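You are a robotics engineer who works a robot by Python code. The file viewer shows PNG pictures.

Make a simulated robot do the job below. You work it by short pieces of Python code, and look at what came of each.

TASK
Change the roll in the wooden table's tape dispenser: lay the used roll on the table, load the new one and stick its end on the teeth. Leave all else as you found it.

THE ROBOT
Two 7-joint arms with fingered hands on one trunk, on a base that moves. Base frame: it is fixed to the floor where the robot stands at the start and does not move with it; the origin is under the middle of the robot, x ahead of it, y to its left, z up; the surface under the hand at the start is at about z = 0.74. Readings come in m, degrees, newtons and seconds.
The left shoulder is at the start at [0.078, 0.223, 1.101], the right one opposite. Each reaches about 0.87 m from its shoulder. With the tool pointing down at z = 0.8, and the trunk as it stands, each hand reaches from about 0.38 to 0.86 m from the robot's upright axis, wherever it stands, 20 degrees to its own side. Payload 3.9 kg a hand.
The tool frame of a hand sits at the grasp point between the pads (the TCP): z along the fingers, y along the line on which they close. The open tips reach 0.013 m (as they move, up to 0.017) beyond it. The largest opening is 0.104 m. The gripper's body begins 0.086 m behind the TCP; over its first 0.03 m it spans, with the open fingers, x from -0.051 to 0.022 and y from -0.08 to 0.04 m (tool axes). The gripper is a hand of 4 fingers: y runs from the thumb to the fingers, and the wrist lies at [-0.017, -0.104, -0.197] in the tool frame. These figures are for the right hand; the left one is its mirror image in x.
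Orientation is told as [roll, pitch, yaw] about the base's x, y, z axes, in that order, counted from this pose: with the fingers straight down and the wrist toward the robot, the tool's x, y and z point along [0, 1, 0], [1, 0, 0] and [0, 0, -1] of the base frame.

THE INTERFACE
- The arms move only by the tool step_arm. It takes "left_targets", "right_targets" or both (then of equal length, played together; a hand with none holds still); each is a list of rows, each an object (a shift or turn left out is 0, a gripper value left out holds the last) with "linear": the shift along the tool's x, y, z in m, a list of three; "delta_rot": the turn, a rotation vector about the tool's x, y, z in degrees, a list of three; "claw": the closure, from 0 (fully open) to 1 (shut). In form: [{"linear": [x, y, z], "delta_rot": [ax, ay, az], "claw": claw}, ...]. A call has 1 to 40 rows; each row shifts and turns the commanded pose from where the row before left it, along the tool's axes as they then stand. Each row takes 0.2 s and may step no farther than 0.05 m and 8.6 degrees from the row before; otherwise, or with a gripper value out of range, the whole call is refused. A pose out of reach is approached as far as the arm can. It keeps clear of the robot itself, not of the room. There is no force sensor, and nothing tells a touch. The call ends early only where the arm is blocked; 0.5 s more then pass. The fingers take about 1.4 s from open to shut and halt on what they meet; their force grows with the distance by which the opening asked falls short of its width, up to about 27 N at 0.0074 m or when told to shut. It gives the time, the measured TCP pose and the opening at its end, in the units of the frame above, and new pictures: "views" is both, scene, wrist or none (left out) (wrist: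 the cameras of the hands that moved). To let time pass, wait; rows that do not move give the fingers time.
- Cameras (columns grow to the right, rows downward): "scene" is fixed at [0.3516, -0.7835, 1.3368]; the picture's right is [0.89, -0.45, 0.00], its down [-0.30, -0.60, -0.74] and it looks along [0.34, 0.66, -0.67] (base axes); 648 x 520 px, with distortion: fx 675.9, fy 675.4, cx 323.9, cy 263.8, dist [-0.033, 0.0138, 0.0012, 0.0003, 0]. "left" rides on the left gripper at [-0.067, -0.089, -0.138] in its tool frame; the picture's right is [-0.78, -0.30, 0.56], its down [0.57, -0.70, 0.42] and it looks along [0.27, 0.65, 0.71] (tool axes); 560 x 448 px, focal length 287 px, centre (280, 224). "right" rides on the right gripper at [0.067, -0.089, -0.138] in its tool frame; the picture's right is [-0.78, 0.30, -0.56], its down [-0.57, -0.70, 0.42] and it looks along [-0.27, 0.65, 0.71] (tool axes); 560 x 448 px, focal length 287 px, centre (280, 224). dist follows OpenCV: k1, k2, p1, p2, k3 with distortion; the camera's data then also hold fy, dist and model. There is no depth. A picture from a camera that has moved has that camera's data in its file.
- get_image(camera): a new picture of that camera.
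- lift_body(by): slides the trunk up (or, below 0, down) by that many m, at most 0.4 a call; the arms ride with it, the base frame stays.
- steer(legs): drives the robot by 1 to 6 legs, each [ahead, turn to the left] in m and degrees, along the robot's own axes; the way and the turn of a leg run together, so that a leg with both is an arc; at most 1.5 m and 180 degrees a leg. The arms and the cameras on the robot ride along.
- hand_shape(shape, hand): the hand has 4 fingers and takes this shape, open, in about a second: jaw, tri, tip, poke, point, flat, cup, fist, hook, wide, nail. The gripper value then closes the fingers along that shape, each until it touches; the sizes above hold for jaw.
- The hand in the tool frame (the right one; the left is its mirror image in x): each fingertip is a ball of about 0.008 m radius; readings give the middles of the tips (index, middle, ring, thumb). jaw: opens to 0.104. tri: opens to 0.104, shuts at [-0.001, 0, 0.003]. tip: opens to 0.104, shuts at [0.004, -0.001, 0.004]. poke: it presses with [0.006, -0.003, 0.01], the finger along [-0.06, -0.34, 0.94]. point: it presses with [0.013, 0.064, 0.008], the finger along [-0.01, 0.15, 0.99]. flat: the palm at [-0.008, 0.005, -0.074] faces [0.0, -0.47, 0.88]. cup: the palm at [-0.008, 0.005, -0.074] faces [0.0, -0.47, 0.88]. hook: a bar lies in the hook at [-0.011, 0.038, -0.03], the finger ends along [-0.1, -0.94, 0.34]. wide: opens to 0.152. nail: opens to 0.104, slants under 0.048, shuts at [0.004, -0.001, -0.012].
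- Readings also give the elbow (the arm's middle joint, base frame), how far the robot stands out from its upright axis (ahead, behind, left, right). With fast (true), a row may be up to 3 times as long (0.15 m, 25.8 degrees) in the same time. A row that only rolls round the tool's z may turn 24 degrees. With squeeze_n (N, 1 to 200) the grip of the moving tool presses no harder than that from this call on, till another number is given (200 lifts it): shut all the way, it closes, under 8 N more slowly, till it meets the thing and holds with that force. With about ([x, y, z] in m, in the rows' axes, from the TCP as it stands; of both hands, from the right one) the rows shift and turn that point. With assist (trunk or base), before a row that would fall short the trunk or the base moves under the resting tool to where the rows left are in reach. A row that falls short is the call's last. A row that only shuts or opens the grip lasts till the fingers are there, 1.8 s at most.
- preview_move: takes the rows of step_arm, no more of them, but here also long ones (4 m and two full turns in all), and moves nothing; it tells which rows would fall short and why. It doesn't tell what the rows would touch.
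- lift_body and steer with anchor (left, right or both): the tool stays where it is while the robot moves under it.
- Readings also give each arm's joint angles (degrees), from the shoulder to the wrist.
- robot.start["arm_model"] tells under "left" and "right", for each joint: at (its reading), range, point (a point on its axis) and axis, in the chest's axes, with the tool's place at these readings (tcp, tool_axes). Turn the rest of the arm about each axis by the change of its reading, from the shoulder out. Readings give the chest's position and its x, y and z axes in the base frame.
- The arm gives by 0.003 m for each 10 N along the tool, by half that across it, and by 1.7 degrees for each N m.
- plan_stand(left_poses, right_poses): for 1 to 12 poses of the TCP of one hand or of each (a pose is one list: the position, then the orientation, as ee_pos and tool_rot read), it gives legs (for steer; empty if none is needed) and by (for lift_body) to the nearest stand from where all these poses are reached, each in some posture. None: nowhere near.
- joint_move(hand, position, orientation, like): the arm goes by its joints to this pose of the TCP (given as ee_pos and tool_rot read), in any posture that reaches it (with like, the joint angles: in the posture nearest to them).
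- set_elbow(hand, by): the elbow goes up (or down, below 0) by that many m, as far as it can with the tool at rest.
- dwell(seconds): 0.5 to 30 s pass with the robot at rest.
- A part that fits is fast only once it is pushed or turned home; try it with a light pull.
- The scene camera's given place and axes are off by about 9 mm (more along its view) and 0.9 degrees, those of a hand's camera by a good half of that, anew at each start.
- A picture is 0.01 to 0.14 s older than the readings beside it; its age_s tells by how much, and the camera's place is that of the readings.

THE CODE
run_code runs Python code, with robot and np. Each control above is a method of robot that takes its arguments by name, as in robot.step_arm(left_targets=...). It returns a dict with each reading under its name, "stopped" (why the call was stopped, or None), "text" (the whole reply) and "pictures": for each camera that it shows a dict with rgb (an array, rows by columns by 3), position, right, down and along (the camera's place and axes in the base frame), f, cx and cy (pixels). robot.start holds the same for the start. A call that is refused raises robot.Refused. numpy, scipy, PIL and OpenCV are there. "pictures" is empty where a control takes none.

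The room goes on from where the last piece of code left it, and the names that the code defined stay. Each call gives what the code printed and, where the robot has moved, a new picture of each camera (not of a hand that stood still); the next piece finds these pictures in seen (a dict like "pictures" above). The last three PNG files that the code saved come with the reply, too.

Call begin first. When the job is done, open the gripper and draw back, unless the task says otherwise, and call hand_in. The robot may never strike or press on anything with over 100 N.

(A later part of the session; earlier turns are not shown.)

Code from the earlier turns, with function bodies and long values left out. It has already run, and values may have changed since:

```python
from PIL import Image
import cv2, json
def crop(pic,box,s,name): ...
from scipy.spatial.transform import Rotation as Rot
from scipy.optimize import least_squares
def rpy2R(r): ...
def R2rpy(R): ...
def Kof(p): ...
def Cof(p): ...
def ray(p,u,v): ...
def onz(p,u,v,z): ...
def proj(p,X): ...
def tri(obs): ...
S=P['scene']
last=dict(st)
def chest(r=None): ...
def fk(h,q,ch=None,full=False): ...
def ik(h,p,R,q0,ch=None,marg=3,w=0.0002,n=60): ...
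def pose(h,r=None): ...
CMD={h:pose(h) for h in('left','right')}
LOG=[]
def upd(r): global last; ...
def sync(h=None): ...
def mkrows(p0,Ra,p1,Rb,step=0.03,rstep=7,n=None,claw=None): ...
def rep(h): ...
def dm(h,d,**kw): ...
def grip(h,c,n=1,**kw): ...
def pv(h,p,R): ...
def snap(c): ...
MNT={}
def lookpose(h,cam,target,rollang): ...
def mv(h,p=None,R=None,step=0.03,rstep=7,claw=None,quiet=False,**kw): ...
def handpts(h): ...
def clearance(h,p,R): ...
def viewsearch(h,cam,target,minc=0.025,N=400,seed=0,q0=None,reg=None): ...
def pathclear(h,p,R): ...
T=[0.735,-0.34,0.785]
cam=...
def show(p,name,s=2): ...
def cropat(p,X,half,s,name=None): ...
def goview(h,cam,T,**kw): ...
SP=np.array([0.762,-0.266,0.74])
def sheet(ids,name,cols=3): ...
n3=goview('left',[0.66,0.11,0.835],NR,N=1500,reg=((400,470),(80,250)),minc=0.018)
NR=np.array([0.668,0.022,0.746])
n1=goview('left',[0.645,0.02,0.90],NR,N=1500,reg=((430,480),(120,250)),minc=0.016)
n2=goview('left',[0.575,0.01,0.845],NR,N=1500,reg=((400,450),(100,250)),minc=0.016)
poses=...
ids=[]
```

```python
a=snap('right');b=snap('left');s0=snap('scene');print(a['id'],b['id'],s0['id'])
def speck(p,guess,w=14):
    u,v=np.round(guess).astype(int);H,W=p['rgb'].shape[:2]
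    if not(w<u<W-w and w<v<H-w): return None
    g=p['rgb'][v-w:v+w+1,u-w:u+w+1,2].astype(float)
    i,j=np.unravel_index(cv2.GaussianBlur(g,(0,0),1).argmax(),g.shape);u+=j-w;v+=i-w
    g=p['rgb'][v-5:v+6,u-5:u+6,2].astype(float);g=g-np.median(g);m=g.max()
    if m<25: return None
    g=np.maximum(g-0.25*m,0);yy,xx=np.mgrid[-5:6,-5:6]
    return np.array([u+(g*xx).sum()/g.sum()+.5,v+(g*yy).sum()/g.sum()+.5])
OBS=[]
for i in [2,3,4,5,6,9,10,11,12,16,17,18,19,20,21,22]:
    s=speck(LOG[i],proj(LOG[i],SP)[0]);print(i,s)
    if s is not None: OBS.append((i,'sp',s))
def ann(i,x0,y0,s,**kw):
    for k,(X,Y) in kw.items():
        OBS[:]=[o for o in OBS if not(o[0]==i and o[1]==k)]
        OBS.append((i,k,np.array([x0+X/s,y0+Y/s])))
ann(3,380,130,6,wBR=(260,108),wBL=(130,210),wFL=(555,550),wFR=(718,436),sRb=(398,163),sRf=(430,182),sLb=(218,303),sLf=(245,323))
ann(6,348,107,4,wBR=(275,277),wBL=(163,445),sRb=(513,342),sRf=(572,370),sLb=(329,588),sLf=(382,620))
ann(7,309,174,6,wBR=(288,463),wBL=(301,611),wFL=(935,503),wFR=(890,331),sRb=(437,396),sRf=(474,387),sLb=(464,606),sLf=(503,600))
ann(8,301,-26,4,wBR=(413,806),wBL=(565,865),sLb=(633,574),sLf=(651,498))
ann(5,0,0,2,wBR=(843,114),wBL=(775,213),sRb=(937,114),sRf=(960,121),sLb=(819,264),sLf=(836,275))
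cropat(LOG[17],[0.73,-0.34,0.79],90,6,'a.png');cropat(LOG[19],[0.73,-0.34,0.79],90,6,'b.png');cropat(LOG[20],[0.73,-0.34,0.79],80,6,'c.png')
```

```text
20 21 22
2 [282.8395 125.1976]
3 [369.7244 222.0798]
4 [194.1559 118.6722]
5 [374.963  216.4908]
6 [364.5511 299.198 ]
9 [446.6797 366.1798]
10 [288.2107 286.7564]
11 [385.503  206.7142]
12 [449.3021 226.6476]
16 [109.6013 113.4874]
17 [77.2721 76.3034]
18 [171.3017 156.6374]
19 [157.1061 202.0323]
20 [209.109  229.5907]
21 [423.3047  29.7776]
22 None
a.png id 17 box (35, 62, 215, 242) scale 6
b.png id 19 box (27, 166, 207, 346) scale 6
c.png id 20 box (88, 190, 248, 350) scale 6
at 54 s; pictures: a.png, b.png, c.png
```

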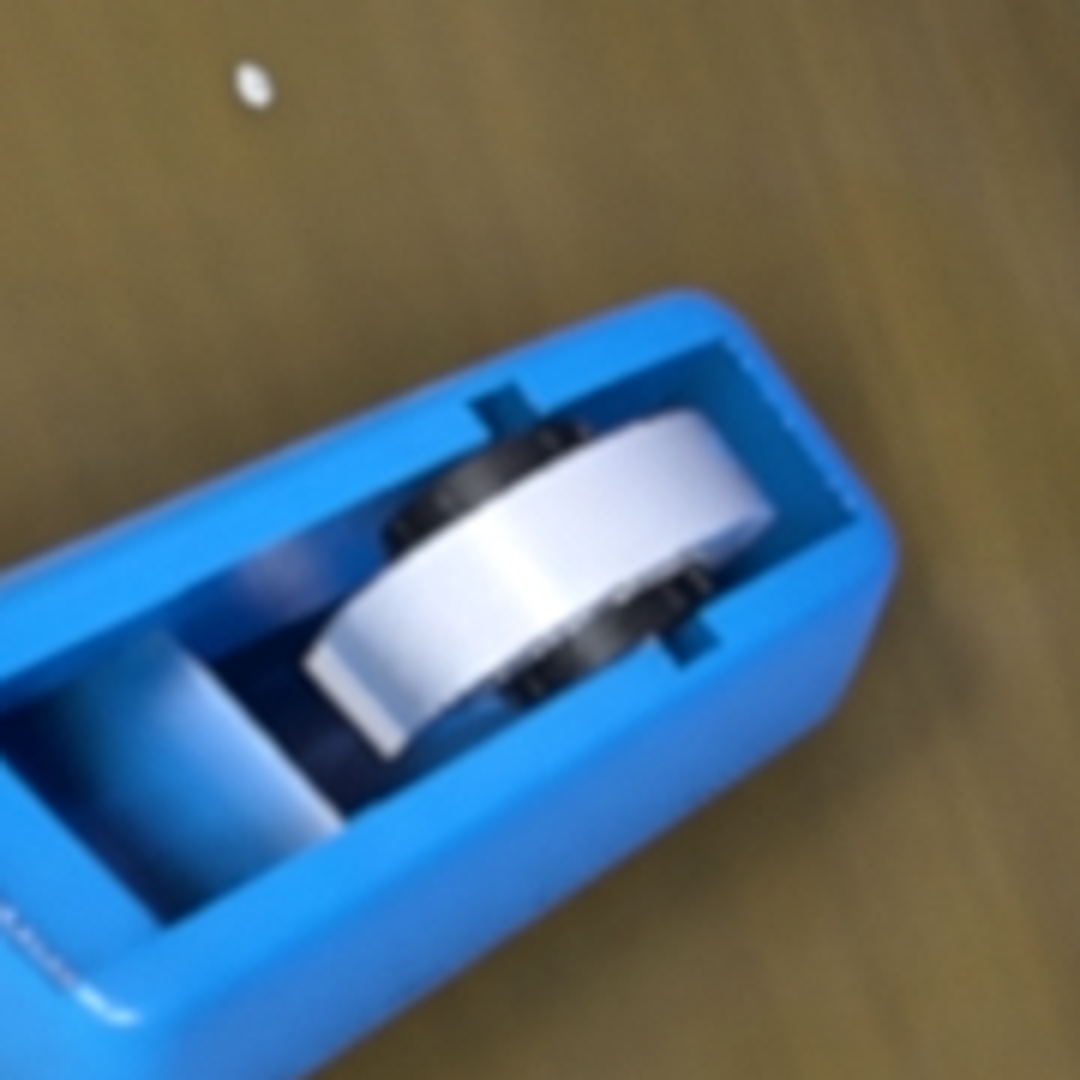

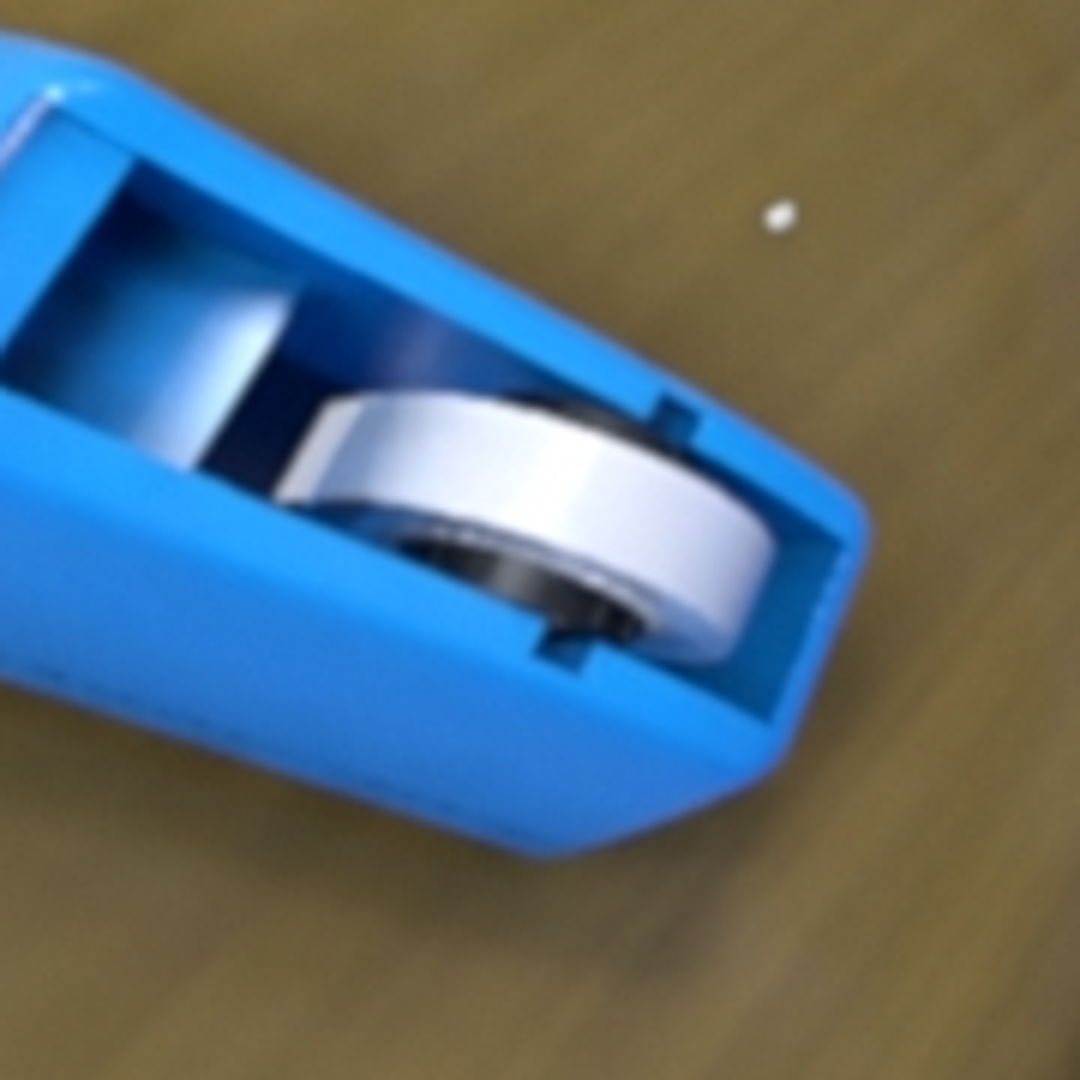

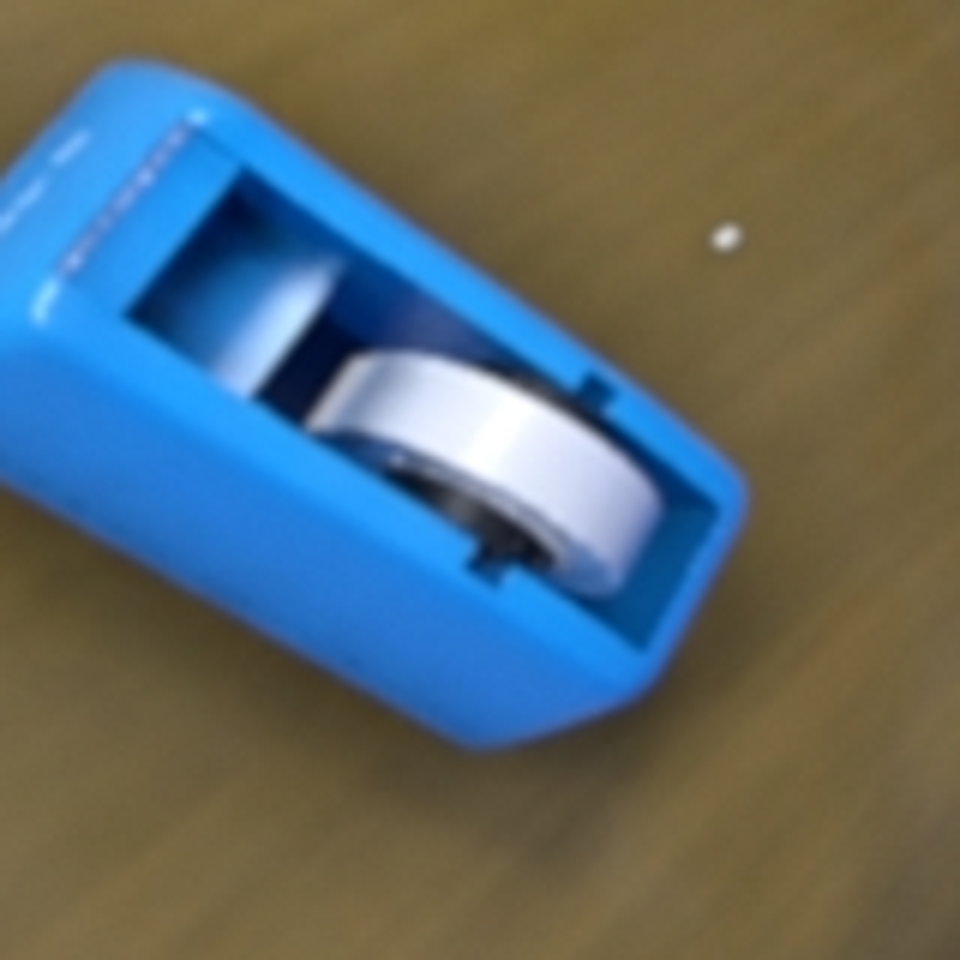

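```python
ann(17,35,62,6,wBL=(724,336),wBR=(862,518),wFR=(166,927),sLb=(517,380),sLf=(466,402),sRb=(724,644),sRf=(678,671))
ann(19,27,166,6,wBL=(843,542),wBR=(771,727),wFL=(135,153),sLb=(705,410),sLf=(661,388),sRb=(582,677),sRf=(530,653))
ann(20,88,190,6,wBL=(719,507),wBR=(643,654),wFL=(245,163),wFR=(125,318),sLb=(619,386),sLf=(589,367),sRb=(499,591),sRf=(463,569))
for i in (2,): pass
def camof(p,x):
    h=p['cam'];pp,R=p['L' if h=='left' else 'R']
    o=0 if h=='left' else 6
    q=dict(p);q['position']=pp+R@(MNT[h][0]+x[o:o+3])
    C=R@MNT[h][1]@Rot.from_rotvec(x[o+3:o+6]).as_matrix()
    q['right'],q['down'],q['along']=C.T
    return q
def BA():
    names=sorted({o[1] for o in OBS});ids=sorted({o[0] for o in OBS})
    X0=np.array([tri([(LOG[i],*uv) for i,n,uv in OBS if n==k])[0] for k in names])
    def f(z):
        x=z[:12];X=z[12:12+3*len(names)].reshape(-1,3);D=z[12+3*len(names):].reshape(-1,6);r=[]
        cams={}
        for j,i in enumerate(ids):
            q=dict(LOG[i]);k='L' if q['cam']=='left' else 'R'
            q[k]=(q[k][0]+D[j,:3],Rot.from_rotvec(D[j,3:]).as_matrix()@q[k][1]);cams[i]=camof(q,x)
        for i,n,uv in OBS: r.append((proj(cams[i],X[names.index(n)])[0]-uv)/(0.2 if n=='sp' else 0.4))
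        pr=x/np.array([.004]*3+[.008]*3+[.004]*3+[.008]*3)
        return np.r_[np.concatenate(r),pr,(D/np.array([.0003]*3+[.001]*3)).ravel()]
    s=least_squares(f,np.r_[np.zeros(12),X0.ravel(),np.zeros(6*len(ids))],x_scale=1e-3,loss='soft_l1',f_scale=2)
    cov=np.linalg.inv(s.jac.T@s.jac);sd=np.sqrt(np.diag(cov))
    print('mount',s.x[:12],'\nsd',sd[:12],'rms',np.sqrt(np.mean(s.fun[:2*len(OBS)]**2)))
    X=dict(zip(names,s.x[12:12+3*len(names)].reshape(-1,3)))
    for j,k in enumerate(names): print(k,X[k],sd[12+3*j:15+3*j])
    D=s.x[12+3*len(names):].reshape(-1,6)
    print('pose corr rms mm,deg',D[:,:3].std(0)*1e3,np.degrees(D[:,3:].std(0)))
    for (i,n,uv),e in zip(OBS,s.fun[:2*len(OBS)].reshape(-1,2)):
        if np.abs(e).max()>2.5: print('bad',i,n,e)
    return s.x[:12],X
XC,F=BA()
```

```text
mount [ 0.0018 -0.0042 -0.0021  0.0013  0.0014 -0.0125  0.0024 -0.0035  0.0016
  0.0087 -0.007  -0.0042] 
sd [0.0006 0.0004 0.0006 0.0014 0.0018 0.0015 0.0006 0.0005 0.0009 0.0018
 0.0017 0.0021] rms 0.8536928898800009
sLb [ 0.7353 -0.3213  0.7873] [0.0002 0.0003 0.0006]
sLf [ 0.7296 -0.3219  0.7871] [0.0002 0.0002 0.0006]
sRb [ 0.7382 -0.3526  0.7873] [0.0003 0.0003 0.0007]
sRf [ 0.7323 -0.3529  0.7874] [0.0003 0.0003 0.0007]
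sp [ 0.7563 -0.2676  0.74  ] [0.0002 0.0003 0.0006]
wBL [ 0.7616 -0.3229  0.7847] [0.0003 0.0003 0.0006]
wBR [ 0.7636 -0.3464  0.7852] [0.0003 0.0003 0.0006]
wFL [ 0.6791 -0.3304  0.7821] [0.0003 0.0003 0.0008]
wFR [ 0.6813 -0.3532  0.7817] [0.0003 0.0003 0.0008]
pose corr rms mm,deg [0.3463 0.6561 0.3197] [0.4789 0.0296 0.5165]
bad 4 sp [-1.7231 -4.4566]
at 54 s; pictures: none, as the robot has not moved
```

```python
def camof(p,x,D=None):
    o=0 if p['cam']=='left' else 6
    C=Cof(p);pos=np.array(p['position'])
    q=dict(p);q['position']=pos+C@x[o:o+3]+(0 if D is None else D[:3])
    C=C@Rot.from_rotvec(x[o+3:o+6]).as_matrix()
    if D is not None: C=Rot.from_rotvec(D[3:]).as_matrix()@C
    q['right'],q['down'],q['along']=C.T
    return q
def BA():
    names=sorted({o[1] for o in OBS});ids=sorted({o[0] for o in OBS})
    X0=np.array([tri([(LOG[i],*uv) for i,n,uv in OBS if n==k])[0] for k in names])
    def f(z):
        x=z[:12];X=z[12:12+3*len(names)].reshape(-1,3);D=z[12+3*len(names):].reshape(-1,6);r=[]
        cams={i:camof(LOG[i],x,D[j]) for j,i in enumerate(ids)}
        for i,n,uv in OBS: r.append((proj(cams[i],X[names.index(n)])[0]-uv)/(0.2 if n=='sp' else 0.4))
        pr=x/np.array([.004]*3+[.008]*3+[.004]*3+[.008]*3)
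        return np.r_[np.concatenate(r),pr,(D/np.array([.0003]*3+[.001]*3)).ravel()]
    s=least_squares(f,np.r_[np.zeros(12),X0.ravel(),np.zeros(6*len(ids))],x_scale=1e-3,loss='soft_l1',f_scale=2)
    cov=np.linalg.inv(s.jac.T@s.jac);sd=np.sqrt(np.diag(cov))
    print('mount',s.x[:12],'\nsd',sd[:12],'rms',np.sqrt(np.mean(s.fun[:2*len(OBS)]**2)))
    X=dict(zip(names,s.x[12:12+3*len(names)].reshape(-1,3)))
    for j,k in enumerate(names): print(k,X[k],sd[12+3*j:15+3*j])
    D=s.x[12+3*len(names):].reshape(-1,6)
    for i,d in zip(ids,D): print(i,np.round(d[:3]*1e3,2),np.round(np.degrees(d[3:]),2))
    for (i,n,uv),e in zip(OBS,s.fun[:2*len(OBS)].reshape(-1,2)):
        if np.abs(e).max()>2.5: print('bad',i,n,e)
    return s.x[:12],X
XC,F=BA()
for p in LOG:
    if p['cam']!='scene':
        pp,R=p['L' if p['cam']=='left' else 'R'];print(p['id'],p['cam'],R.T@(p['position']-pp),np.degrees(Rot.from_matrix(MNT[p['cam']][1].T@R.T@Cof(p)).as_rotvec()).round(2),p['age_s'])
```

```text
mount [-0.0019  0.0016 -0.0042 -0.0021  0.004  -0.0088 -0.0018  0.0014 -0.0024
  0.0101 -0.0047 -0.0038] 
sd [0.0008 0.0004 0.0005 0.0016 0.002  0.0019 0.0008 0.0007 0.0007 0.0018
 0.0018 0.0023] rms 0.8205275393008139
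sLb [ 0.7365 -0.321   0.7883] [0.0003 0.0003 0.0007]
sLf [ 0.7308 -0.3215  0.7881] [0.0002 0.0003 0.0007]
sRb [ 0.7395 -0.3521  0.7882] [0.0003 0.0003 0.0007]
sRf [ 0.7335 -0.3525  0.7883] [0.0003 0.0003 0.0007]
sp [ 0.757  -0.2676  0.7417] [0.0003 0.0003 0.0007]
wBL [ 0.7627 -0.3225  0.7857] [0.0003 0.0003 0.0007]
wBR [ 0.7647 -0.346   0.786 ] [0.0003 0.0003 0.0007]
wFL [ 0.6803 -0.3301  0.783 ] [0.0003 0.0003 0.0008]
wFR [ 0.6825 -0.3529  0.7825] [0.0003 0.0003 0.0009]
2 [-0.01 -0.01 -0.02] [-0.    0.01 -0.  ]
3 [0.05 0.73 0.16] [ 0.09 -0.06  0.02]
4 [-0.26  0.58  0.16] [1.6  0.02 1.86]
5 [-0.39 -0.62  0.42] [ 0.01 -0.02 -0.05]
6 [ 0.15  0.79 -0.2 ] [ 0.02 -0.01  0.01]
7 [ 0.14 -0.58  0.14] [-0.1  -0.02  0.01]
8 [-0.29 -0.54 -0.12] [-0.01  0.04 -0.02]
9 [-0.55 -0.11 -0.19] [-0.02  0.11 -0.01]
10 [-0.1   0.46 -0.1 ] [0.08 0.03 0.03]
11 [ 0.09 -0.05  0.05] [-0.01 -0.02  0.01]
12 [-0.37 -0.06 -0.12] [-0.01  0.07 -0.  ]
16 [0.04 0.12 0.11] [ 0.04 -0.02  0.01]
17 [ 0.84  1.27 -0.09] [ 0.03 -0.06 -0.  ]
18 [ 0.43 -0.26  0.05] [-0.04 -0.07 -0.05]
19 [ 0.4  -0.49 -0.08] [-0.06 -0.03 -0.05]
20 [ 0.23 -0.56  0.14] [-0.04 -0.06 -0.03]
21 [-0.21  0.11 -0.28] [ 0.1   0.08 -0.03]
0 right [ 0.0681 -0.0904 -0.1377] [ 0.09 -0.24 -0.06] 0.092
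1 right [ 0.0669 -0.0877 -0.1375] [-0.15 -0.02 -0.02] 0.117
2 right [ 0.067  -0.0904 -0.1369] [-0.01 -0.12 -0.07] 0.095
3 left [-0.0678 -0.0883 -0.1382] [-0.04 -0.   -0.03] 0.087
4 right [ 0.0665 -0.0893 -0.1372] [ 0.12 -0.08 -0.08] 0.108
5 left [-0.0667 -0.0862 -0.1387] [-0.01  0.06  0.04] 0.107
6 left [-0.0663 -0.0883 -0.1381] [-0.03  0.09 -0.08] 0.105
7 left [-0.0666 -0.0898 -0.1371] [-0.1  -0.24 -0.01] 0.118
8 left [-0.0659 -0.0902 -0.137 ] [-0.12 -0.12  0.12] 0.098
9 left [-0.0644 -0.0878 -0.1383] [-0.13 -0.03  0.02] 0.111
10 left [-0.0676 -0.0871 -0.1382] [-0.13 -0.18 -0.13] 0.092
11 left [-0.0656 -0.0888 -0.1407] [ 0.12  0.07 -0.05] 0.105
12 left [-0.0684 -0.0875 -0.1371] [ 0.01 -0.22 -0.05] 0.086
13 left [-0.0657 -0.0883 -0.1382] [-0.    0.06 -0.  ] 0.114
14 left [-0.0648 -0.0907 -0.1373] [-0.05 -0.05 -0.18] 0.111
15 left [-0.0641 -0.088  -0.1373] [-0.03  0.01 -0.02] 0.104
16 right [ 0.0675 -0.0884 -0.1374] [-0.03 -0.09  0.02] 0.1
17 right [ 0.0677 -0.0895 -0.1376] [-0.03 -0.16 -0.18] 0.115
18 right [ 0.0671 -0.089  -0.137 ] [ 0.02 -0.17 -0.02] 0.113
19 right [ 0.0664 -0.0895 -0.137 ] [ 0.24 -0.1   0.04] 0.111
20 right [ 0.067  -0.0888 -0.1366] [ 0.11 -0.1   0.13] 0.093
21 left [-0.0665 -0.0863 -0.14  ] [ 0.08 -0.11 -0.2 ] 0.106
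at 54 s; pictures: none, as the robot has not moved
```

```python
OBS[:]=[o for o in OBS if o[0]!=4]+[(4,'sp',speck(LOG[4],np.array([184,106])))]
r=robot.get_image(camera='left');print(r.keys(),r['text'])
for k in range(3):
    r=upd(robot.dwell(seconds=0.5));a=robot.get_image(camera='left')['pictures']['left'];b=robot.get_image(camera='right')['pictures']['right']
    pp,R=pose('left');p2,R2=pose('right')
    print(r['left_ee_pos'],r['left_tool_rot'],a['position'],R.T@(a['position']-pp),'|',p2,R2.T@(b['position']-p2),r['chest position'])
print(CMD['left'][0])
```

```text
dict_keys(['stopped', 'text', 'taken', 'pictures']) taken
[0.6998, 0.0805, 0.8989] [9.9, 0.3, -40.1] [0.5766 0.0671 1.0258] [-0.0665 -0.0863 -0.14  ] | [ 0.7496 -0.3321  0.8921] [ 0.0673 -0.0888 -0.1365] [0.1786, -0.1786, 1.1019]
[0.6998, 0.0805, 0.8989] [9.9, 0.3, -40.1] [0.5766 0.0672 1.0258] [-0.0665 -0.0863 -0.14  ] | [ 0.7496 -0.332   0.8921] [ 0.0673 -0.0889 -0.1364] [0.1786, -0.1786, 1.1019]
[0.6998, 0.0805, 0.8989] [9.9, 0.3, -40.1] [0.5766 0.0671 1.0258] [-0.0665 -0.0863 -0.14  ] | [ 0.7496 -0.332   0.8922] [ 0.0674 -0.0889 -0.1364] [0.1786, -0.1786, 1.1019]
[0.7  0.08 0.9 ]
at 56 s; pictures: scene
```

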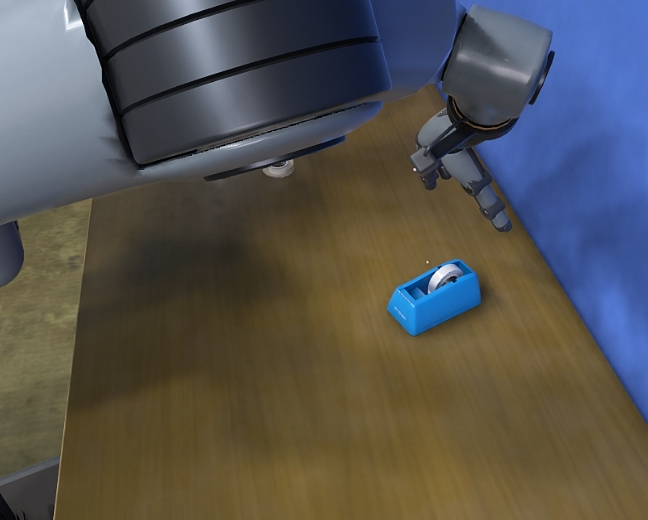

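```python
def toolpose(p):
    h=p['cam'];pp,R=p['L' if h=='left' else 'R']
    Rc=Cof(p.get('raw',p))@MNT[h][1].T;pc=p.get('raw',p)['position']-Rc@MNT[h][0]
    Ps=[pp,pc];Rs=[R,Rc]
    c=p.get('cmd',{}).get(h)
    if c is not None and np.linalg.norm(c[0]-pp)<0.002 and Rot.from_matrix(c[1]@R.T).magnitude()<0.01: Ps.append(c[0]);Rs.append(c[1])
    return np.mean(Ps,0),Rot.from_matrix(Rs).mean().as_matrix()
def camof(p,x=None,D=None):
    if x is None: x=XC
    h=p['cam'];o=0 if h=='left' else 6
    if 'tp' not in p: p['tp']=toolpose(p)
    pp,R=p['tp']
    if D is not None: pp=pp+D[:3];R=Rot.from_rotvec(D[3:]).as_matrix()@R
    q=dict(p);q['position']=pp+R@(MNT[h][0]+x[o:o+3])
    q['right'],q['down'],q['along']=(R@MNT[h][1]@Rot.from_rotvec(x[o+3:o+6]).as_matrix()).T
    return q
def BA():
    names=sorted({o[1] for o in OBS});ids=sorted({o[0] for o in OBS})
    X0=np.array([tri([(LOG[i],*uv) for i,n,uv in OBS if n==k])[0] for k in names])
    def f(z):
        x=z[:12];X=z[12:12+3*len(names)].reshape(-1,3);D=z[12+3*len(names):].reshape(-1,6);r=[]
        cams={i:camof(LOG[i],x,D[j]) for j,i in enumerate(ids)}
        for i,n,uv in OBS: r.append((proj(cams[i],X[names.index(n)])[0]-uv)/(0.2 if n=='sp' else 0.4))
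        pr=x/np.array([.004]*3+[.008]*3+[.004]*3+[.008]*3)
        return np.r_[np.concatenate(r),pr,(D/np.array([.0004]*3+[.0015]*3)).ravel()]
    s=least_squares(f,np.r_[np.zeros(12),X0.ravel(),np.zeros(6*len(ids))],x_scale=1e-3,loss='soft_l1',f_scale=2)
    cov=np.linalg.inv(s.jac.T@s.jac);sd=np.sqrt(np.diag(cov))
    print('mount',s.x[:12],'\nsd',sd[:12],'rms',np.sqrt(np.mean(s.fun[:2*len(OBS)]**2)))
    X=dict(zip(names,s.x[12:12+3*len(names)].reshape(-1,3)))
    for j,k in enumerate(names): print(k,X[k],sd[12+3*j:15+3*j])
    D=s.x[12+3*len(names):].reshape(-1,6)
    print('pose corr',D[:,:3].std(0)*1e3,np.degrees(D[:,3:].std(0)))
    for (i,n,uv),e in zip(OBS,s.fun[:2*len(OBS)].reshape(-1,2)):
        if np.abs(e).max()>2.5: print('bad',i,n,e)
    return s.x[:12],X,dict(zip(ids,D))
XC,F,DD=BA()
def cam(i):
    p=LOG[i] if isinstance(i,(int,np.integer)) else i
    if p['cam']=='scene':
        q=dict(p);q.update(globals().get('SCFIX',{}));return q
    return camof(p,XC,DD.get(p['id']))
def snap(c):
    r=robot.get_image(camera=c);p=dict(r['pictures'][c])
    p['cam']=c;p['L']=pose('left');p['R']=pose('right');p['tipsL']=np.array(last['left_fingertips']);p['tipsR']=np.array(last['right_fingertips']);p['cmd']=dict(CMD)
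    p['id']=len(LOG);LOG.append(p);return cam(p)
ex=(F['wBL']+F['wBR']-F['wFL']-F['wFR']);ex[2]=0;ex/=np.linalg.norm(ex);ez=np.array([0,0,1.]);ey=np.cross(ez,ex)
DYAW=np.degrees(np.arctan2(ex[1],ex[0]));DO=(F['sLb']+F['sLf']+F['sRb']+F['sRf'])/4;DO[2]=0.74
DR=np.array([ex,ey,ez]).T
print(DYAW,DO)
for k in F: print(k,(DR.T@(F[k]-DO)*1e3).round(1))
def W(x,y,z): return DO+DR@np.array([x,y,z])/1e3
def toD(X): return ((np.array(X)-DO)@DR*1e3).round(1)
def circ(c,n,r,N=72):
    n=np.array(n,float);n/=np.linalg.norm(n);a=np.cross(n,[0.3,0.5,0.8]);a/=np.linalg.norm(a);b=np.cross(n,a);t=np.linspace(0,2*np.pi,N)
    return c+r*(np.outer(np.cos(t),a)+np.outer(np.sin(t),b))
from PIL import ImageDraw
def over(p,X,half,s,curves=(),pts=(),name=None,gain=1.0,grid=False):
    im,box=cropat(p,X,half,s)
    if gain!=1: im=Image.fromarray((255*(np.asarray(im)/255.)**(1/gain)).astype(np.uint8))
    d=ImageDraw.Draw(im);cols=['red','lime','yellow','cyan','magenta','orange']
    for k,c in enumerate(curves):
        uv=(proj(p,c)-box[:2])*s
        for u,v in uv: d.ellipse((u-1,v-1,u+1,v+1),fill=cols[k%6])
    for k,c in enumerate(pts):
        u,v=(proj(p,c)[0]-box[:2])*s;d.line((u-6,v,u+6,v),fill=cols[k%6]);d.line((u,v-6,u,v+6),fill=cols[k%6])
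    if name: im.save(name);print(name,'id',p.get('id'),'box',tuple(int(b) for b in box),'scale',s)
    return im
```

```text
Traceback (most recent call last):
  File "code23", line 37, in <module>
    XC,F,DD=BA()
            ~~^^
  File "code23", line 20, in BA
    X0=np.array([tri([(LOG[i],*uv) for i,n,uv in OBS if n==k])[0] for k in names])
                      ^^^^^^^^^^^^
TypeError: Value after * must be an iterable, not NoneType
at 56 s; pictures: none, as the robot has not moved
```

```python
OBS[:]=[o for o in OBS if o[2] is not None]
XC,F,DD=BA()
def cam(i):
    p=LOG[i] if isinstance(i,(int,np.integer)) else i
    if p['cam']=='scene':
        q=dict(p);q.update(globals().get('SCFIX',{}));return q
    return camof(p,XC,DD.get(p['id']))
def snap(c):
    r=robot.get_image(camera=c);p=dict(r['pictures'][c])
    p['cam']=c;p['L']=pose('left');p['R']=pose('right');p['tipsL']=np.array(last['left_fingertips']);p['tipsR']=np.array(last['right_fingertips']);p['cmd']=dict(CMD)
    p['id']=len(LOG);LOG.append(p);return cam(p)
ex=(F['wBL']+F['wBR']-F['wFL']-F['wFR']);ex[2]=0;ex/=np.linalg.norm(ex);ez=np.array([0,0,1.]);ey=np.cross(ez,ex)
DYAW=np.degrees(np.arctan2(ex[1],ex[0]));DO=(F['sLb']+F['sLf']+F['sRb']+F['sRf'])/4;DO[2]=0.74
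DR=np.array([ex,ey,ez]).T
print(DYAW,DO)
for k in F: print(k,(DR.T@(F[k]-DO)*1e3).round(1))
def W(x,y,z): return DO+DR@np.array([x,y,z])/1e3
def toD(X): return ((np.array(X)-DO)@DR*1e3).round(1)
def circ(c,n,r,N=72):
    n=np.array(n,float);n/=np.linalg.norm(n);a=np.cross(n,[0.3,0.5,0.8]);a/=np.linalg.norm(a);b=np.cross(n,a);t=np.linspace(0,2*np.pi,N)
    return c+r*(np.outer(np.cos(t),a)+np.outer(np.sin(t),b))
from PIL import ImageDraw
def over(p,X,half,s,curves=(),pts=(),name=None,gain=1.0,grid=False):
    im,box=cropat(p,X,half,s)
    if gain!=1: im=Image.fromarray((255*(np.asarray(im)/255.)**(1/gain)).astype(np.uint8))
    d=ImageDraw.Draw(im);cols=['red','lime','yellow','cyan','magenta','orange']
    for k,c in enumerate(curves):
        uv=(proj(p,c)-box[:2])*s
        for u,v in uv: d.ellipse((u-1,v-1,u+1,v+1),fill=cols[k%6])
    for k,c in enumerate(pts):
        u,v=(proj(p,c)[0]-box[:2])*s;d.line((u-6,v,u+6,v),fill=cols[k%6]);d.line((u,v-6,u,v+6),fill=cols[k%6])
    if name: im.save(name);print(name,'id',p.get('id'),'box',tuple(int(b) for b in box),'scale',s)
    return im
def fitcirc(obs,model,x0,show=True):
    # obs: (cam, key, pixel list); model(x,key)->3D curve
    def f(x):
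        r=[]
        for p,k,px in obs:
            uv=proj(p,model(x,k));A=uv[:-1];B=uv[1:]-A
            for q in px:
                t=np.clip(((q-A)*B).sum(1)/((B*B).sum(1)+1e-12),0,1);dd=A+B*t[:,None]-q;j=np.argmin((dd**2).sum(1))
                r.append(np.sign(B[j,0]*dd[j,1]-B[j,1]*dd[j,0])*np.linalg.norm(dd[j]))
        return np.array(r)
    s=least_squares(f,x0,loss='soft_l1',f_scale=0.7,diff_step=None,x_scale='jac')
    if show: print('fit',s.x.round(4),'rms px',np.sqrt(np.mean(s.fun**2)).round(2),'sd',(np.sqrt(np.diag(np.linalg.pinv(s.jac.T@s.jac)))*0.5).round(4))
    return s.x
def px(x0,y0,s,L): return np.array([[x0+a/s,y0+b/s] for a,b in L])
# used roll: x,z centre, y centre, R, width, hub R, hub half-length
def mUsed(x,k):
    if k=='L': return circ(W(x[0],x[2]+x[4]/2,x[1]),ey,x[3]/1e3)
    if k=='R': return circ(W(x[0],x[2]-x[4]/2,x[1]),ey,x[3]/1e3)
    if k=='hL': return circ(W(x[0],x[2]+x[4]/2,x[1]),ey,x[5]/1e3)
    if k=='eL': return circ(W(x[0],x[6],x[1]),ey,x[5]/1e3)
    if k=='eR': return circ(W(x[0],x[7],x[1]),ey,x[5]/1e3)
obs=[(cam(8),'L',px(301,-26,4,[(447,560),(462,470),(508,380),(580,300),(455,640),(500,725)])),
     (cam(8),'R',px(301,-26,4,[(366,560),(380,470),(420,388),(480,320),(378,640),(412,700)])),
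     (cam(8),'hL',px(301,-26,4,[(536,555),(548,490),(590,420),(550,620)])),
     (cam(8),'eL',px(301,-26,4,[(601,550),(611,495)])),
     (cam(6),'L',px(348,107,4,[(300,462),(450,549),(600,632)])),
     (cam(6),'R',px(348,107,4,[(380,366),(530,432),(680,522)])),
     (cam(6),'eL',px(348,107,4,[(365,555),(470,620)])),
     (cam(6),'eR',px(348,107,4,[(490,383),(600,445)])),
     (cam(17),'L',px(35,62,6,[(450,518),(550,460),(640,420),(370,582)])),
     (cam(17),'R',px(35,62,6,[(500,660),(600,598),(700,543),(440,708)]))]
xu=fitcirc(obs,mUsed,[0,37,0,23,12,12.5,11,-11])
cur=[mUsed(xu,k) for k in('L','R','hL','eL','eR')]
over(cam(8),W(0,0,45),100,5,cur,name='a.png');over(cam(5),W(0,0,45),90,5,cur,name='b.png')
```

```text
mount [ 0.0017 -0.0038 -0.0027  0.0005  0.003  -0.0109  0.0022 -0.0029  0.0005
  0.007  -0.0047 -0.0041] 
sd [0.0007 0.0005 0.0007 0.0017 0.0021 0.0019 0.0007 0.0006 0.001  0.0019
 0.002  0.0024] rms 0.686381052925719
sLb [ 0.7358 -0.321   0.7882] [0.0003 0.0003 0.0007]
sLf [ 0.7301 -0.3216  0.788 ] [0.0003 0.0003 0.0007]
sRb [ 0.7387 -0.3522  0.7881] [0.0003 0.0003 0.0008]
sRf [ 0.7327 -0.3526  0.7883] [0.0003 0.0003 0.0008]
sp [ 0.7566 -0.2677  0.7413] [0.0003 0.0003 0.0007]
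wBL [ 0.7619 -0.3226  0.7856] [0.0003 0.0003 0.0007]
wBR [ 0.7639 -0.3461  0.786 ] [0.0003 0.0003 0.0007]
wFL [ 0.6796 -0.3301  0.783 ] [0.0003 0.0003 0.0009]
wFR [ 0.6817 -0.3528  0.7828] [0.0003 0.0003 0.0009]
pose corr [0.2413 0.5402 0.2722] [0.034  0.0257 0.0326]
4.918535388977475 [ 0.7343 -0.3369  0.74  ]
sLb [ 2.8 15.6 48.2]
sLf [-2.9 15.6 48. ]
sRb [  3.1 -15.7  48.1]
sRf [ -2.9 -15.5  48.3]
sp [28.1 67.   1.3]
wBL [28.7 11.8 45.6]
wBR [ 28.7 -11.8  46. ]
wFL [-53.9  11.4  43. ]
wFR [-53.8 -11.4  42.8]
fit [ -0.5403  36.4587  -0.787   22.066   12.5228  12.9719  12.2416 -10.7039] rms px 0.64 sd [0.1021 0.4103 0.0715 0.3384 0.1243 0.3688 0.369  0.2262]
a.png id 8 box (336, 7, 536, 207) scale 5
b.png id 5 box (356, 13, 536, 193) scale 5
at 56 s; pictures: a.png, b.png
```

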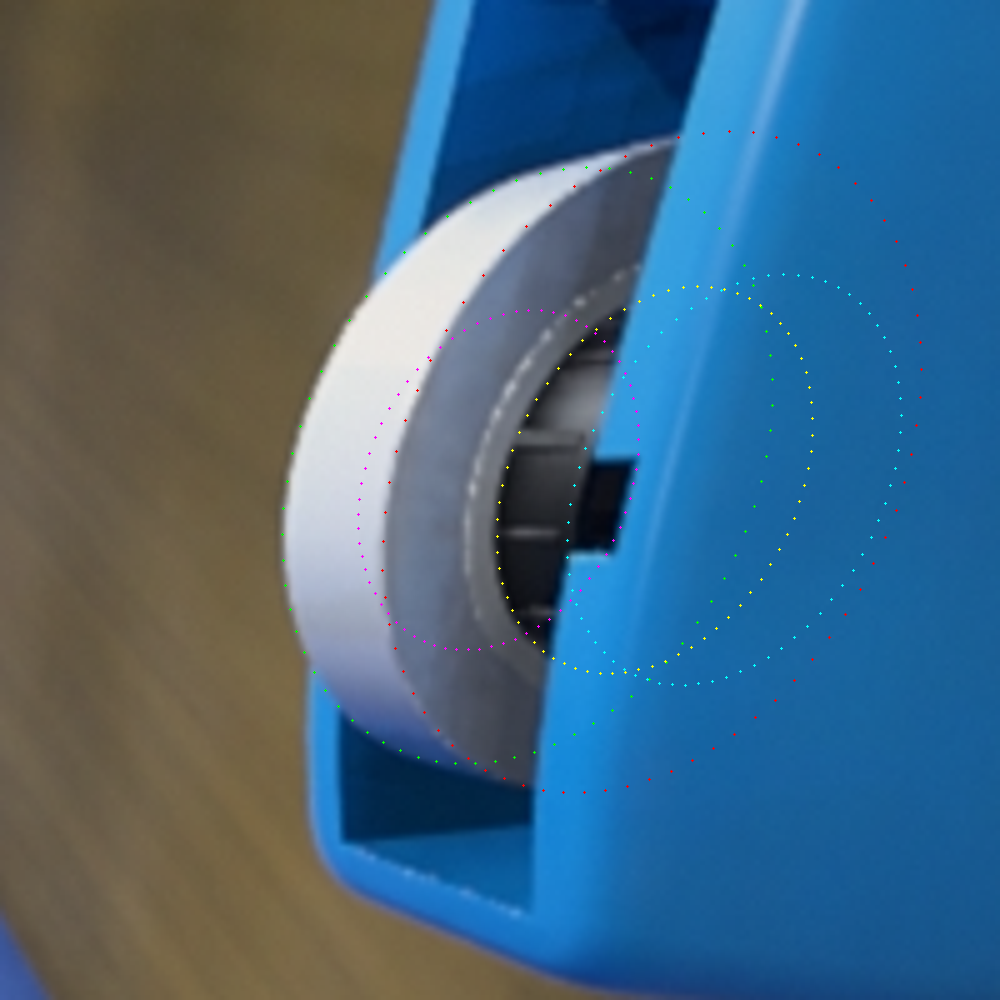

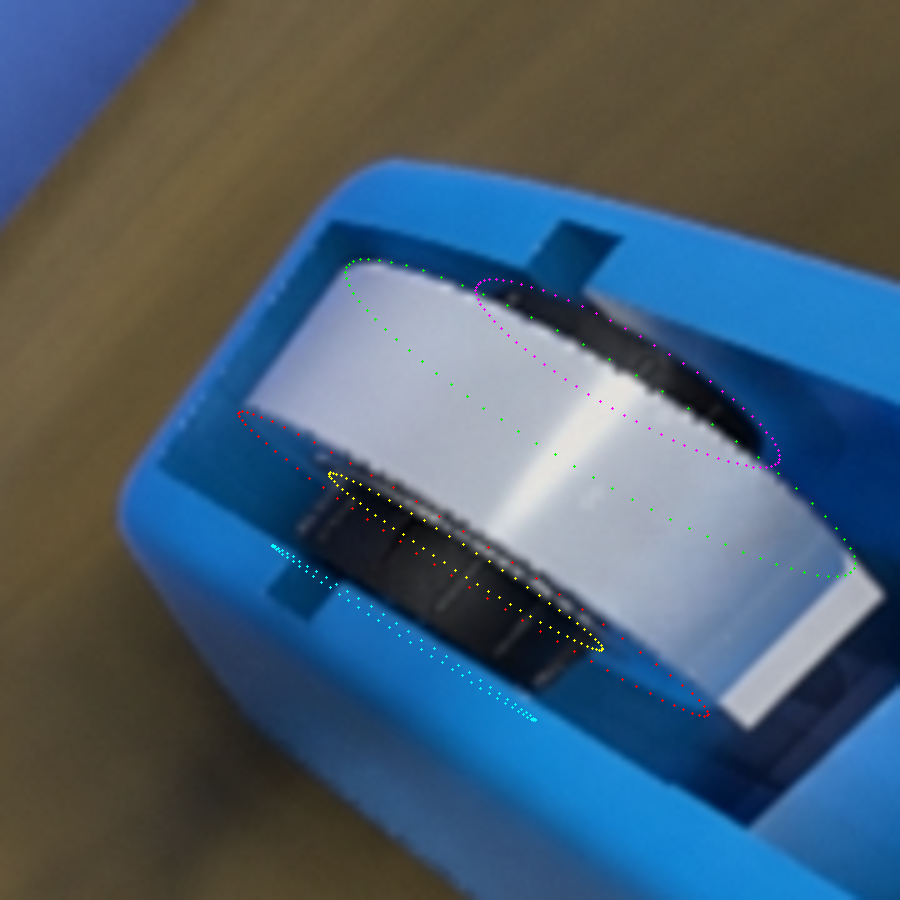

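```python
def mNew(x,k):
    c=np.array([x[0]/1e3,x[1]/1e3,x[2]/1e3])
    if k=='o': return circ(c,ez,x[3]/1e3,120)
    if k=='c': return circ(c,ez,x[4]/1e3,120)
    if k=='i': return circ(c,ez,x[5]/1e3,120)
    if k=='ib': return circ(c-ez*x[6]/1e3,ez,x[5]/1e3,120)
    if k=='ob': return circ(c-ez*x[6]/1e3,ez,x[3]/1e3,120)
obs=[(cam(15),'o',px(322,113,6,[(211,420),(260,230),(420,122),(620,185),(745,360),(752,600),(520,803),(300,690)])),
(cam(15),'c',px(322,113,6,[(287,450),(340,295),(450,253),(570,325),(627,490),(580,635),(470,683),(345,612)])),
(cam(15),'i',px(322,113,6,[(440,290),(545,345),(596,490),(550,610),(470,647)])),
(cam(15),'ib',px(322,113,6,[(423,420),(460,540),(530,600)])),
(cam(15),'ob',px(322,113,6,[(700,135),(830,262),(888,440)])),
(cam(13),'o',px(400,0,6,[(156,610),(230,355),(400,140),(220,810),(420,886),(640,826)])),
(cam(13),'c',px(400,0,6,[(271,570),(370,335),(690,128),(857,280),(740,570),(420,734)])),
(cam(13),'i',px(400,0,6,[(801,310),(700,555),(450,686)])),
(cam(13),'ib',px(400,0,6,[(433,590),(530,380),(720,262)])),
(cam(14),'o',px(385,-2,7,[(111,510),(180,185),(180,750),(330,811),(620,680),(880,345)])),
(cam(14),'c',px(385,-2,7,[(217,430),(290,165),(350,631),(600,485),(762,80)])),
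(cam(14),'i',px(385,-2,7,[(707,110),(620,385),(500,520)])),
(cam(14),'ib',px(385,-2,7,[(425,430),(500,200)]))]
xn=fitcirc(obs,mNew,[668,22,753,24,15,12.7,12])
cur=[mNew(xn,k) for k in('o','c','i','ib','ob')]
NRc=np.array(xn[:3])/1e3
over(cam(15),NRc,80,6,cur,name='a.png',gain=1.4);over(cam(21),NRc,50,10,cur,name='b.png',gain=1.4)
tabs=dict(rootT=[(cam(15),322+692/6,113+712/6),(cam(13),400+805/6,712/6)],rootB=[(cam(15),322+780/6,113+683/6),(cam(13),400+905/6,742/6)])
print('tab end top',onz(cam(15),322+797/6,113+580/6,NRc[2])-NRc,'bottom',onz(cam(15),322+920/6,113+541/6,NRc[2]-0.012)-NRc,'root',onz(cam(15),322+692/6,113+712/6,NRc[2])-NRc)
over(cam(22),W(-10,0,30),60,9,name='c.png')
```

```text
fit [666.4643  16.3224 753.3405  24.2109  15.3607  12.8258  11.8449] rms px 0.85 sd [0.0791 0.0616 0.0913 0.0619 0.0636 0.0816 0.1938]
a.png id 15 box (315, 112, 475, 272) scale 6
b.png id 21 box (388, 202, 488, 302) scale 10
tab end top [-0.025   0.0098  0.    ] bottom [-0.0246  0.0098 -0.012 ] root [-0.0165  0.0176  0.    ]
c.png id 22 box (374, 238, 494, 358) scale 9
at 56 s; pictures: a.png, b.png, c.png
```

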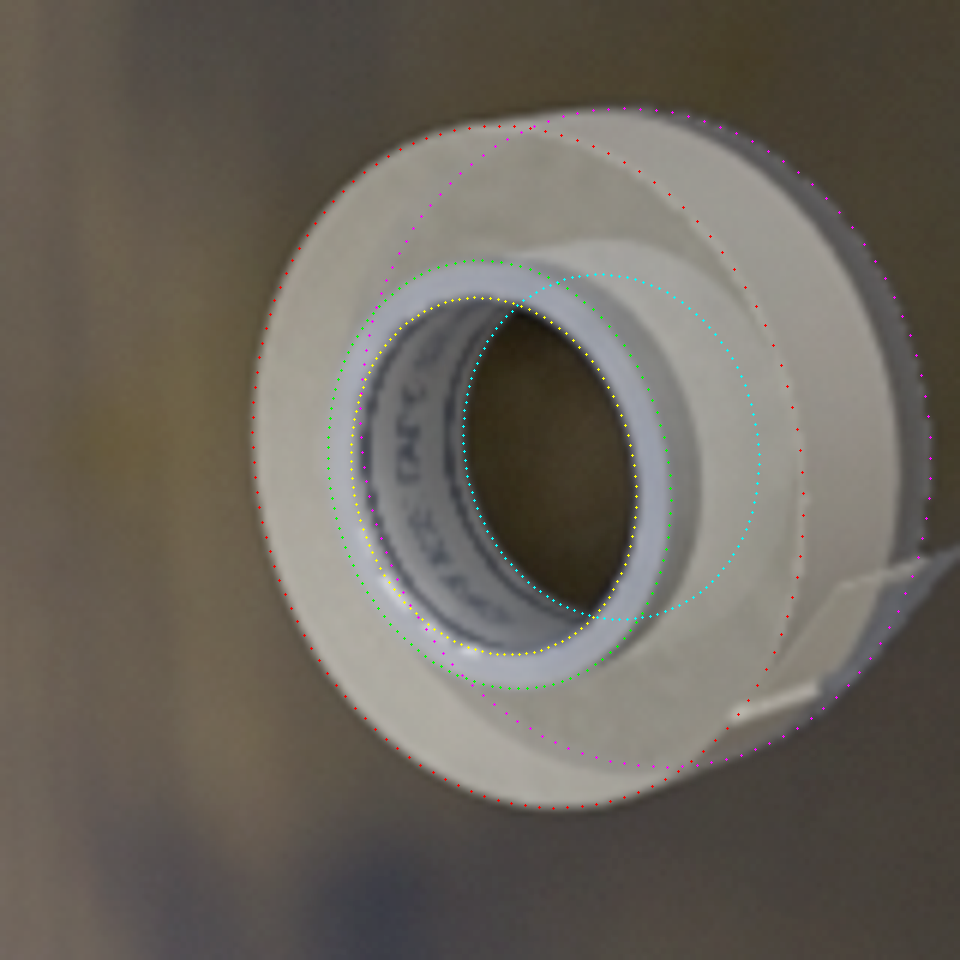

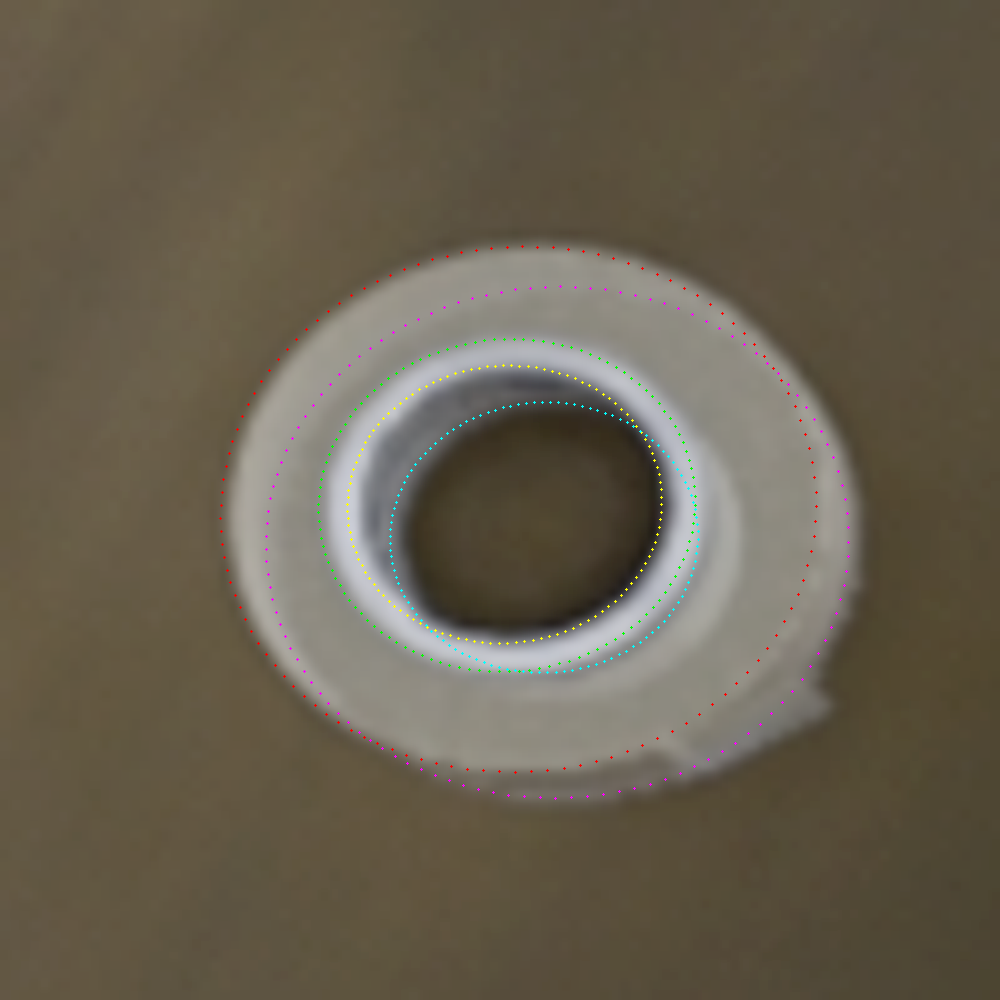

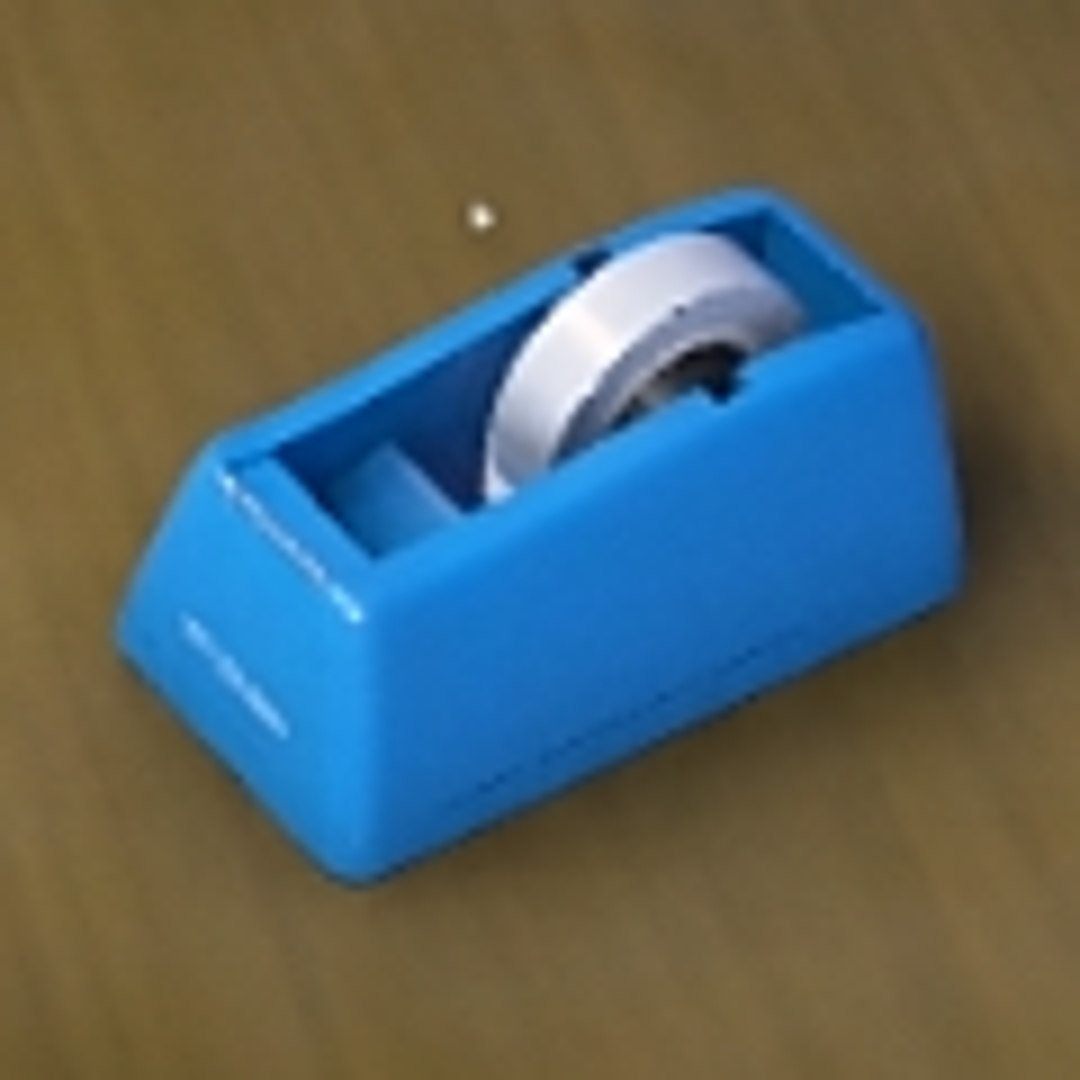

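```python
ZT=0.7413
sc=[(F['wBL'],(768,206)),(F['wBR'],(886,311)),(F['wFR'],(377,561)),(F['wFL'],(272,455)),(F['sRb'],(752,385)),(F['sRf'],(722,407)),(F['sp'],(481,216))]
sc=[(X,np.array([374+u/9,238+v/9])) for X,(u,v) in sc]+[(NRc,np.array([277.9,162.25]))]*3
def scam(x):
    q=dict(S);q['position']=S['position']+x[:3];q['right'],q['down'],q['along']=(Cof(S)@Rot.from_rotvec(x[3:]).as_matrix()).T;return q
s=least_squares(lambda x:np.r_[np.concatenate([(proj(scam(x),X)[0]-uv)/0.4 for X,uv in sc]),x/np.array([.007]*3+[.012]*3)],np.zeros(6),x_scale=1e-3)
print(s.x,s.fun[:20].round(1))
q=scam(s.x);SCFIX={k:q[k] for k in('position','right','down','along')}
mv('right',[0.76,-0.42,0.92],[-15,0,50],quiet=True)
mv('right',[0.70,-0.52,0.92],[0,-10,30],quiet=True)
upd(robot.set_elbow(hand='right',by=-0.25));rep('right');print(last['right_elbow'])
for sh in('tri','tip','nail'):
    r=upd(robot.hand_shape(shape=sh,hand='left'));print(sh,r['left_fingertips'],r['left_finger_gap'])
    for c in(0.5,0.8,0.88,1.0): grip('left',c)
    a=snap('left')
sheet(range(len(LOG)-3,len(LOG)),'a.png')
```

```text
[ 0.0016 -0.0096  0.0034 -0.0117 -0.0156 -0.0018] [ 0.5  1.2 -0.4 -0.1  0.5 -0.1  0.1 -0.7  0.6  0.7 -1.3 -1.1  0.7  0.4
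 -0.3 -0.1 -0.3 -0.1 -0.3 -0.1]
right pos [ 0.6998 -0.5202  0.9202] rot [0.1, -9.8, 29.8] gap 0.1038 err mm [-0.2 -0.2  0.2] deg [-0.   0.2 -0.2] q [0.9, 51.8, 15.4, 125.1, 69.1, -76.0, -6.5] t 60.8
[0.2798, -0.6321, 0.9293]
tri [[-0.0123, 0.0595, 0.0031], [0.0116, 0.06, 0.0041], [0.0301, -0.0071, -0.0507], [-0.0008, -0.0591, 0.0014]] 0.1038
left gap 0.0513 tips [[-0.0102, 0.0336, 0.0044], [0.0116, 0.0338, 0.004], [0.0298, -0.0068, -0.0535], [-0.0006, -0.0338, 0.0027]] None
left gap 0.0199 tips [[-0.0074, 0.0141, 0.0032], [0.0115, 0.0151, 0.0024], [0.0299, -0.0074, -0.0549], [-0.0008, -0.0102, 0.0009]] None
left gap 0.0108 tips [[-0.0074, 0.0153, 0.0042], [0.0105, 0.0139, 0.0037], [0.0295, -0.0074, -0.0539], [-0.0001, -0.0147, 0.003]] None
left gap 0.0001 tips [[-0.0067, 0.006, 0.0035], [0.0112, 0.0057, 0.0048], [0.0295, -0.0074, -0.0539], [-0.0004, -0.0065, 0.0025]] None
tip [[-0.0121, 0.0535, 0.0049], [0.011, -0.005, -0.0446], [0.0295, -0.0074, -0.0539], [0.001, -0.0557, 0.0022]] 0.0948
left gap 0.0519 tips [[-0.0093, 0.0325, 0.0042], [0.0105, -0.0028, -0.0459], [0.0295, -0.0074, -0.0539], [0.0007, -0.0339, 0.003]] None
left gap 0.0191 tips [[-0.0081, 0.0171, 0.0038], [0.0105, -0.0028, -0.0459], [0.0295, -0.0074, -0.0539], [0.0, -0.0204, 0.0032]] None
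left gap 0.0123 tips [[-0.0078, 0.0101, 0.0043], [0.0105, -0.0028, -0.0459], [0.0295, -0.0074, -0.0539], [-0.0006, -0.0135, 0.0014]] None
left gap 0.0001 tips [[-0.0064, 0.0016, 0.0036], [0.011, -0.0032, -0.0474], [0.0287, -0.0071, -0.0551], [0.0002, -0.0062, 0.0027]] None
nail [[-0.0109, 0.053, 0.005], [0.0109, -0.0023, -0.0457], [0.0307, -0.0071, -0.054], [0.0021, -0.0547, 0.0031]] 0.0959
left gap 0.0539 tips [[-0.0102, 0.0313, -0.0068], [0.011, -0.0029, -0.0473], [0.0298, -0.0069, -0.0548], [-0.0004, -0.032, -0.01]] None
left gap 0.0219 tips [[-0.009, 0.0169, -0.0117], [0.0109, -0.0026, -0.0462], [0.0301, -0.0079, -0.0542], [0.0, -0.019, -0.0129]] None
left gap 0.0115 tips [[-0.0075, 0.0131, -0.012], [0.0108, -0.0023, -0.0446], [0.0301, -0.0079, -0.0542], [0.0005, -0.0153, -0.0134]] None
left gap 0.0 tips [[-0.0071, 0.0024, -0.0117], [0.0104, -0.003, -0.0475], [0.0302, -0.0068, -0.0551], [0.0003, -0.006, -0.0144]] None
at 80 s; pictures: scene, right, left, a.png
```

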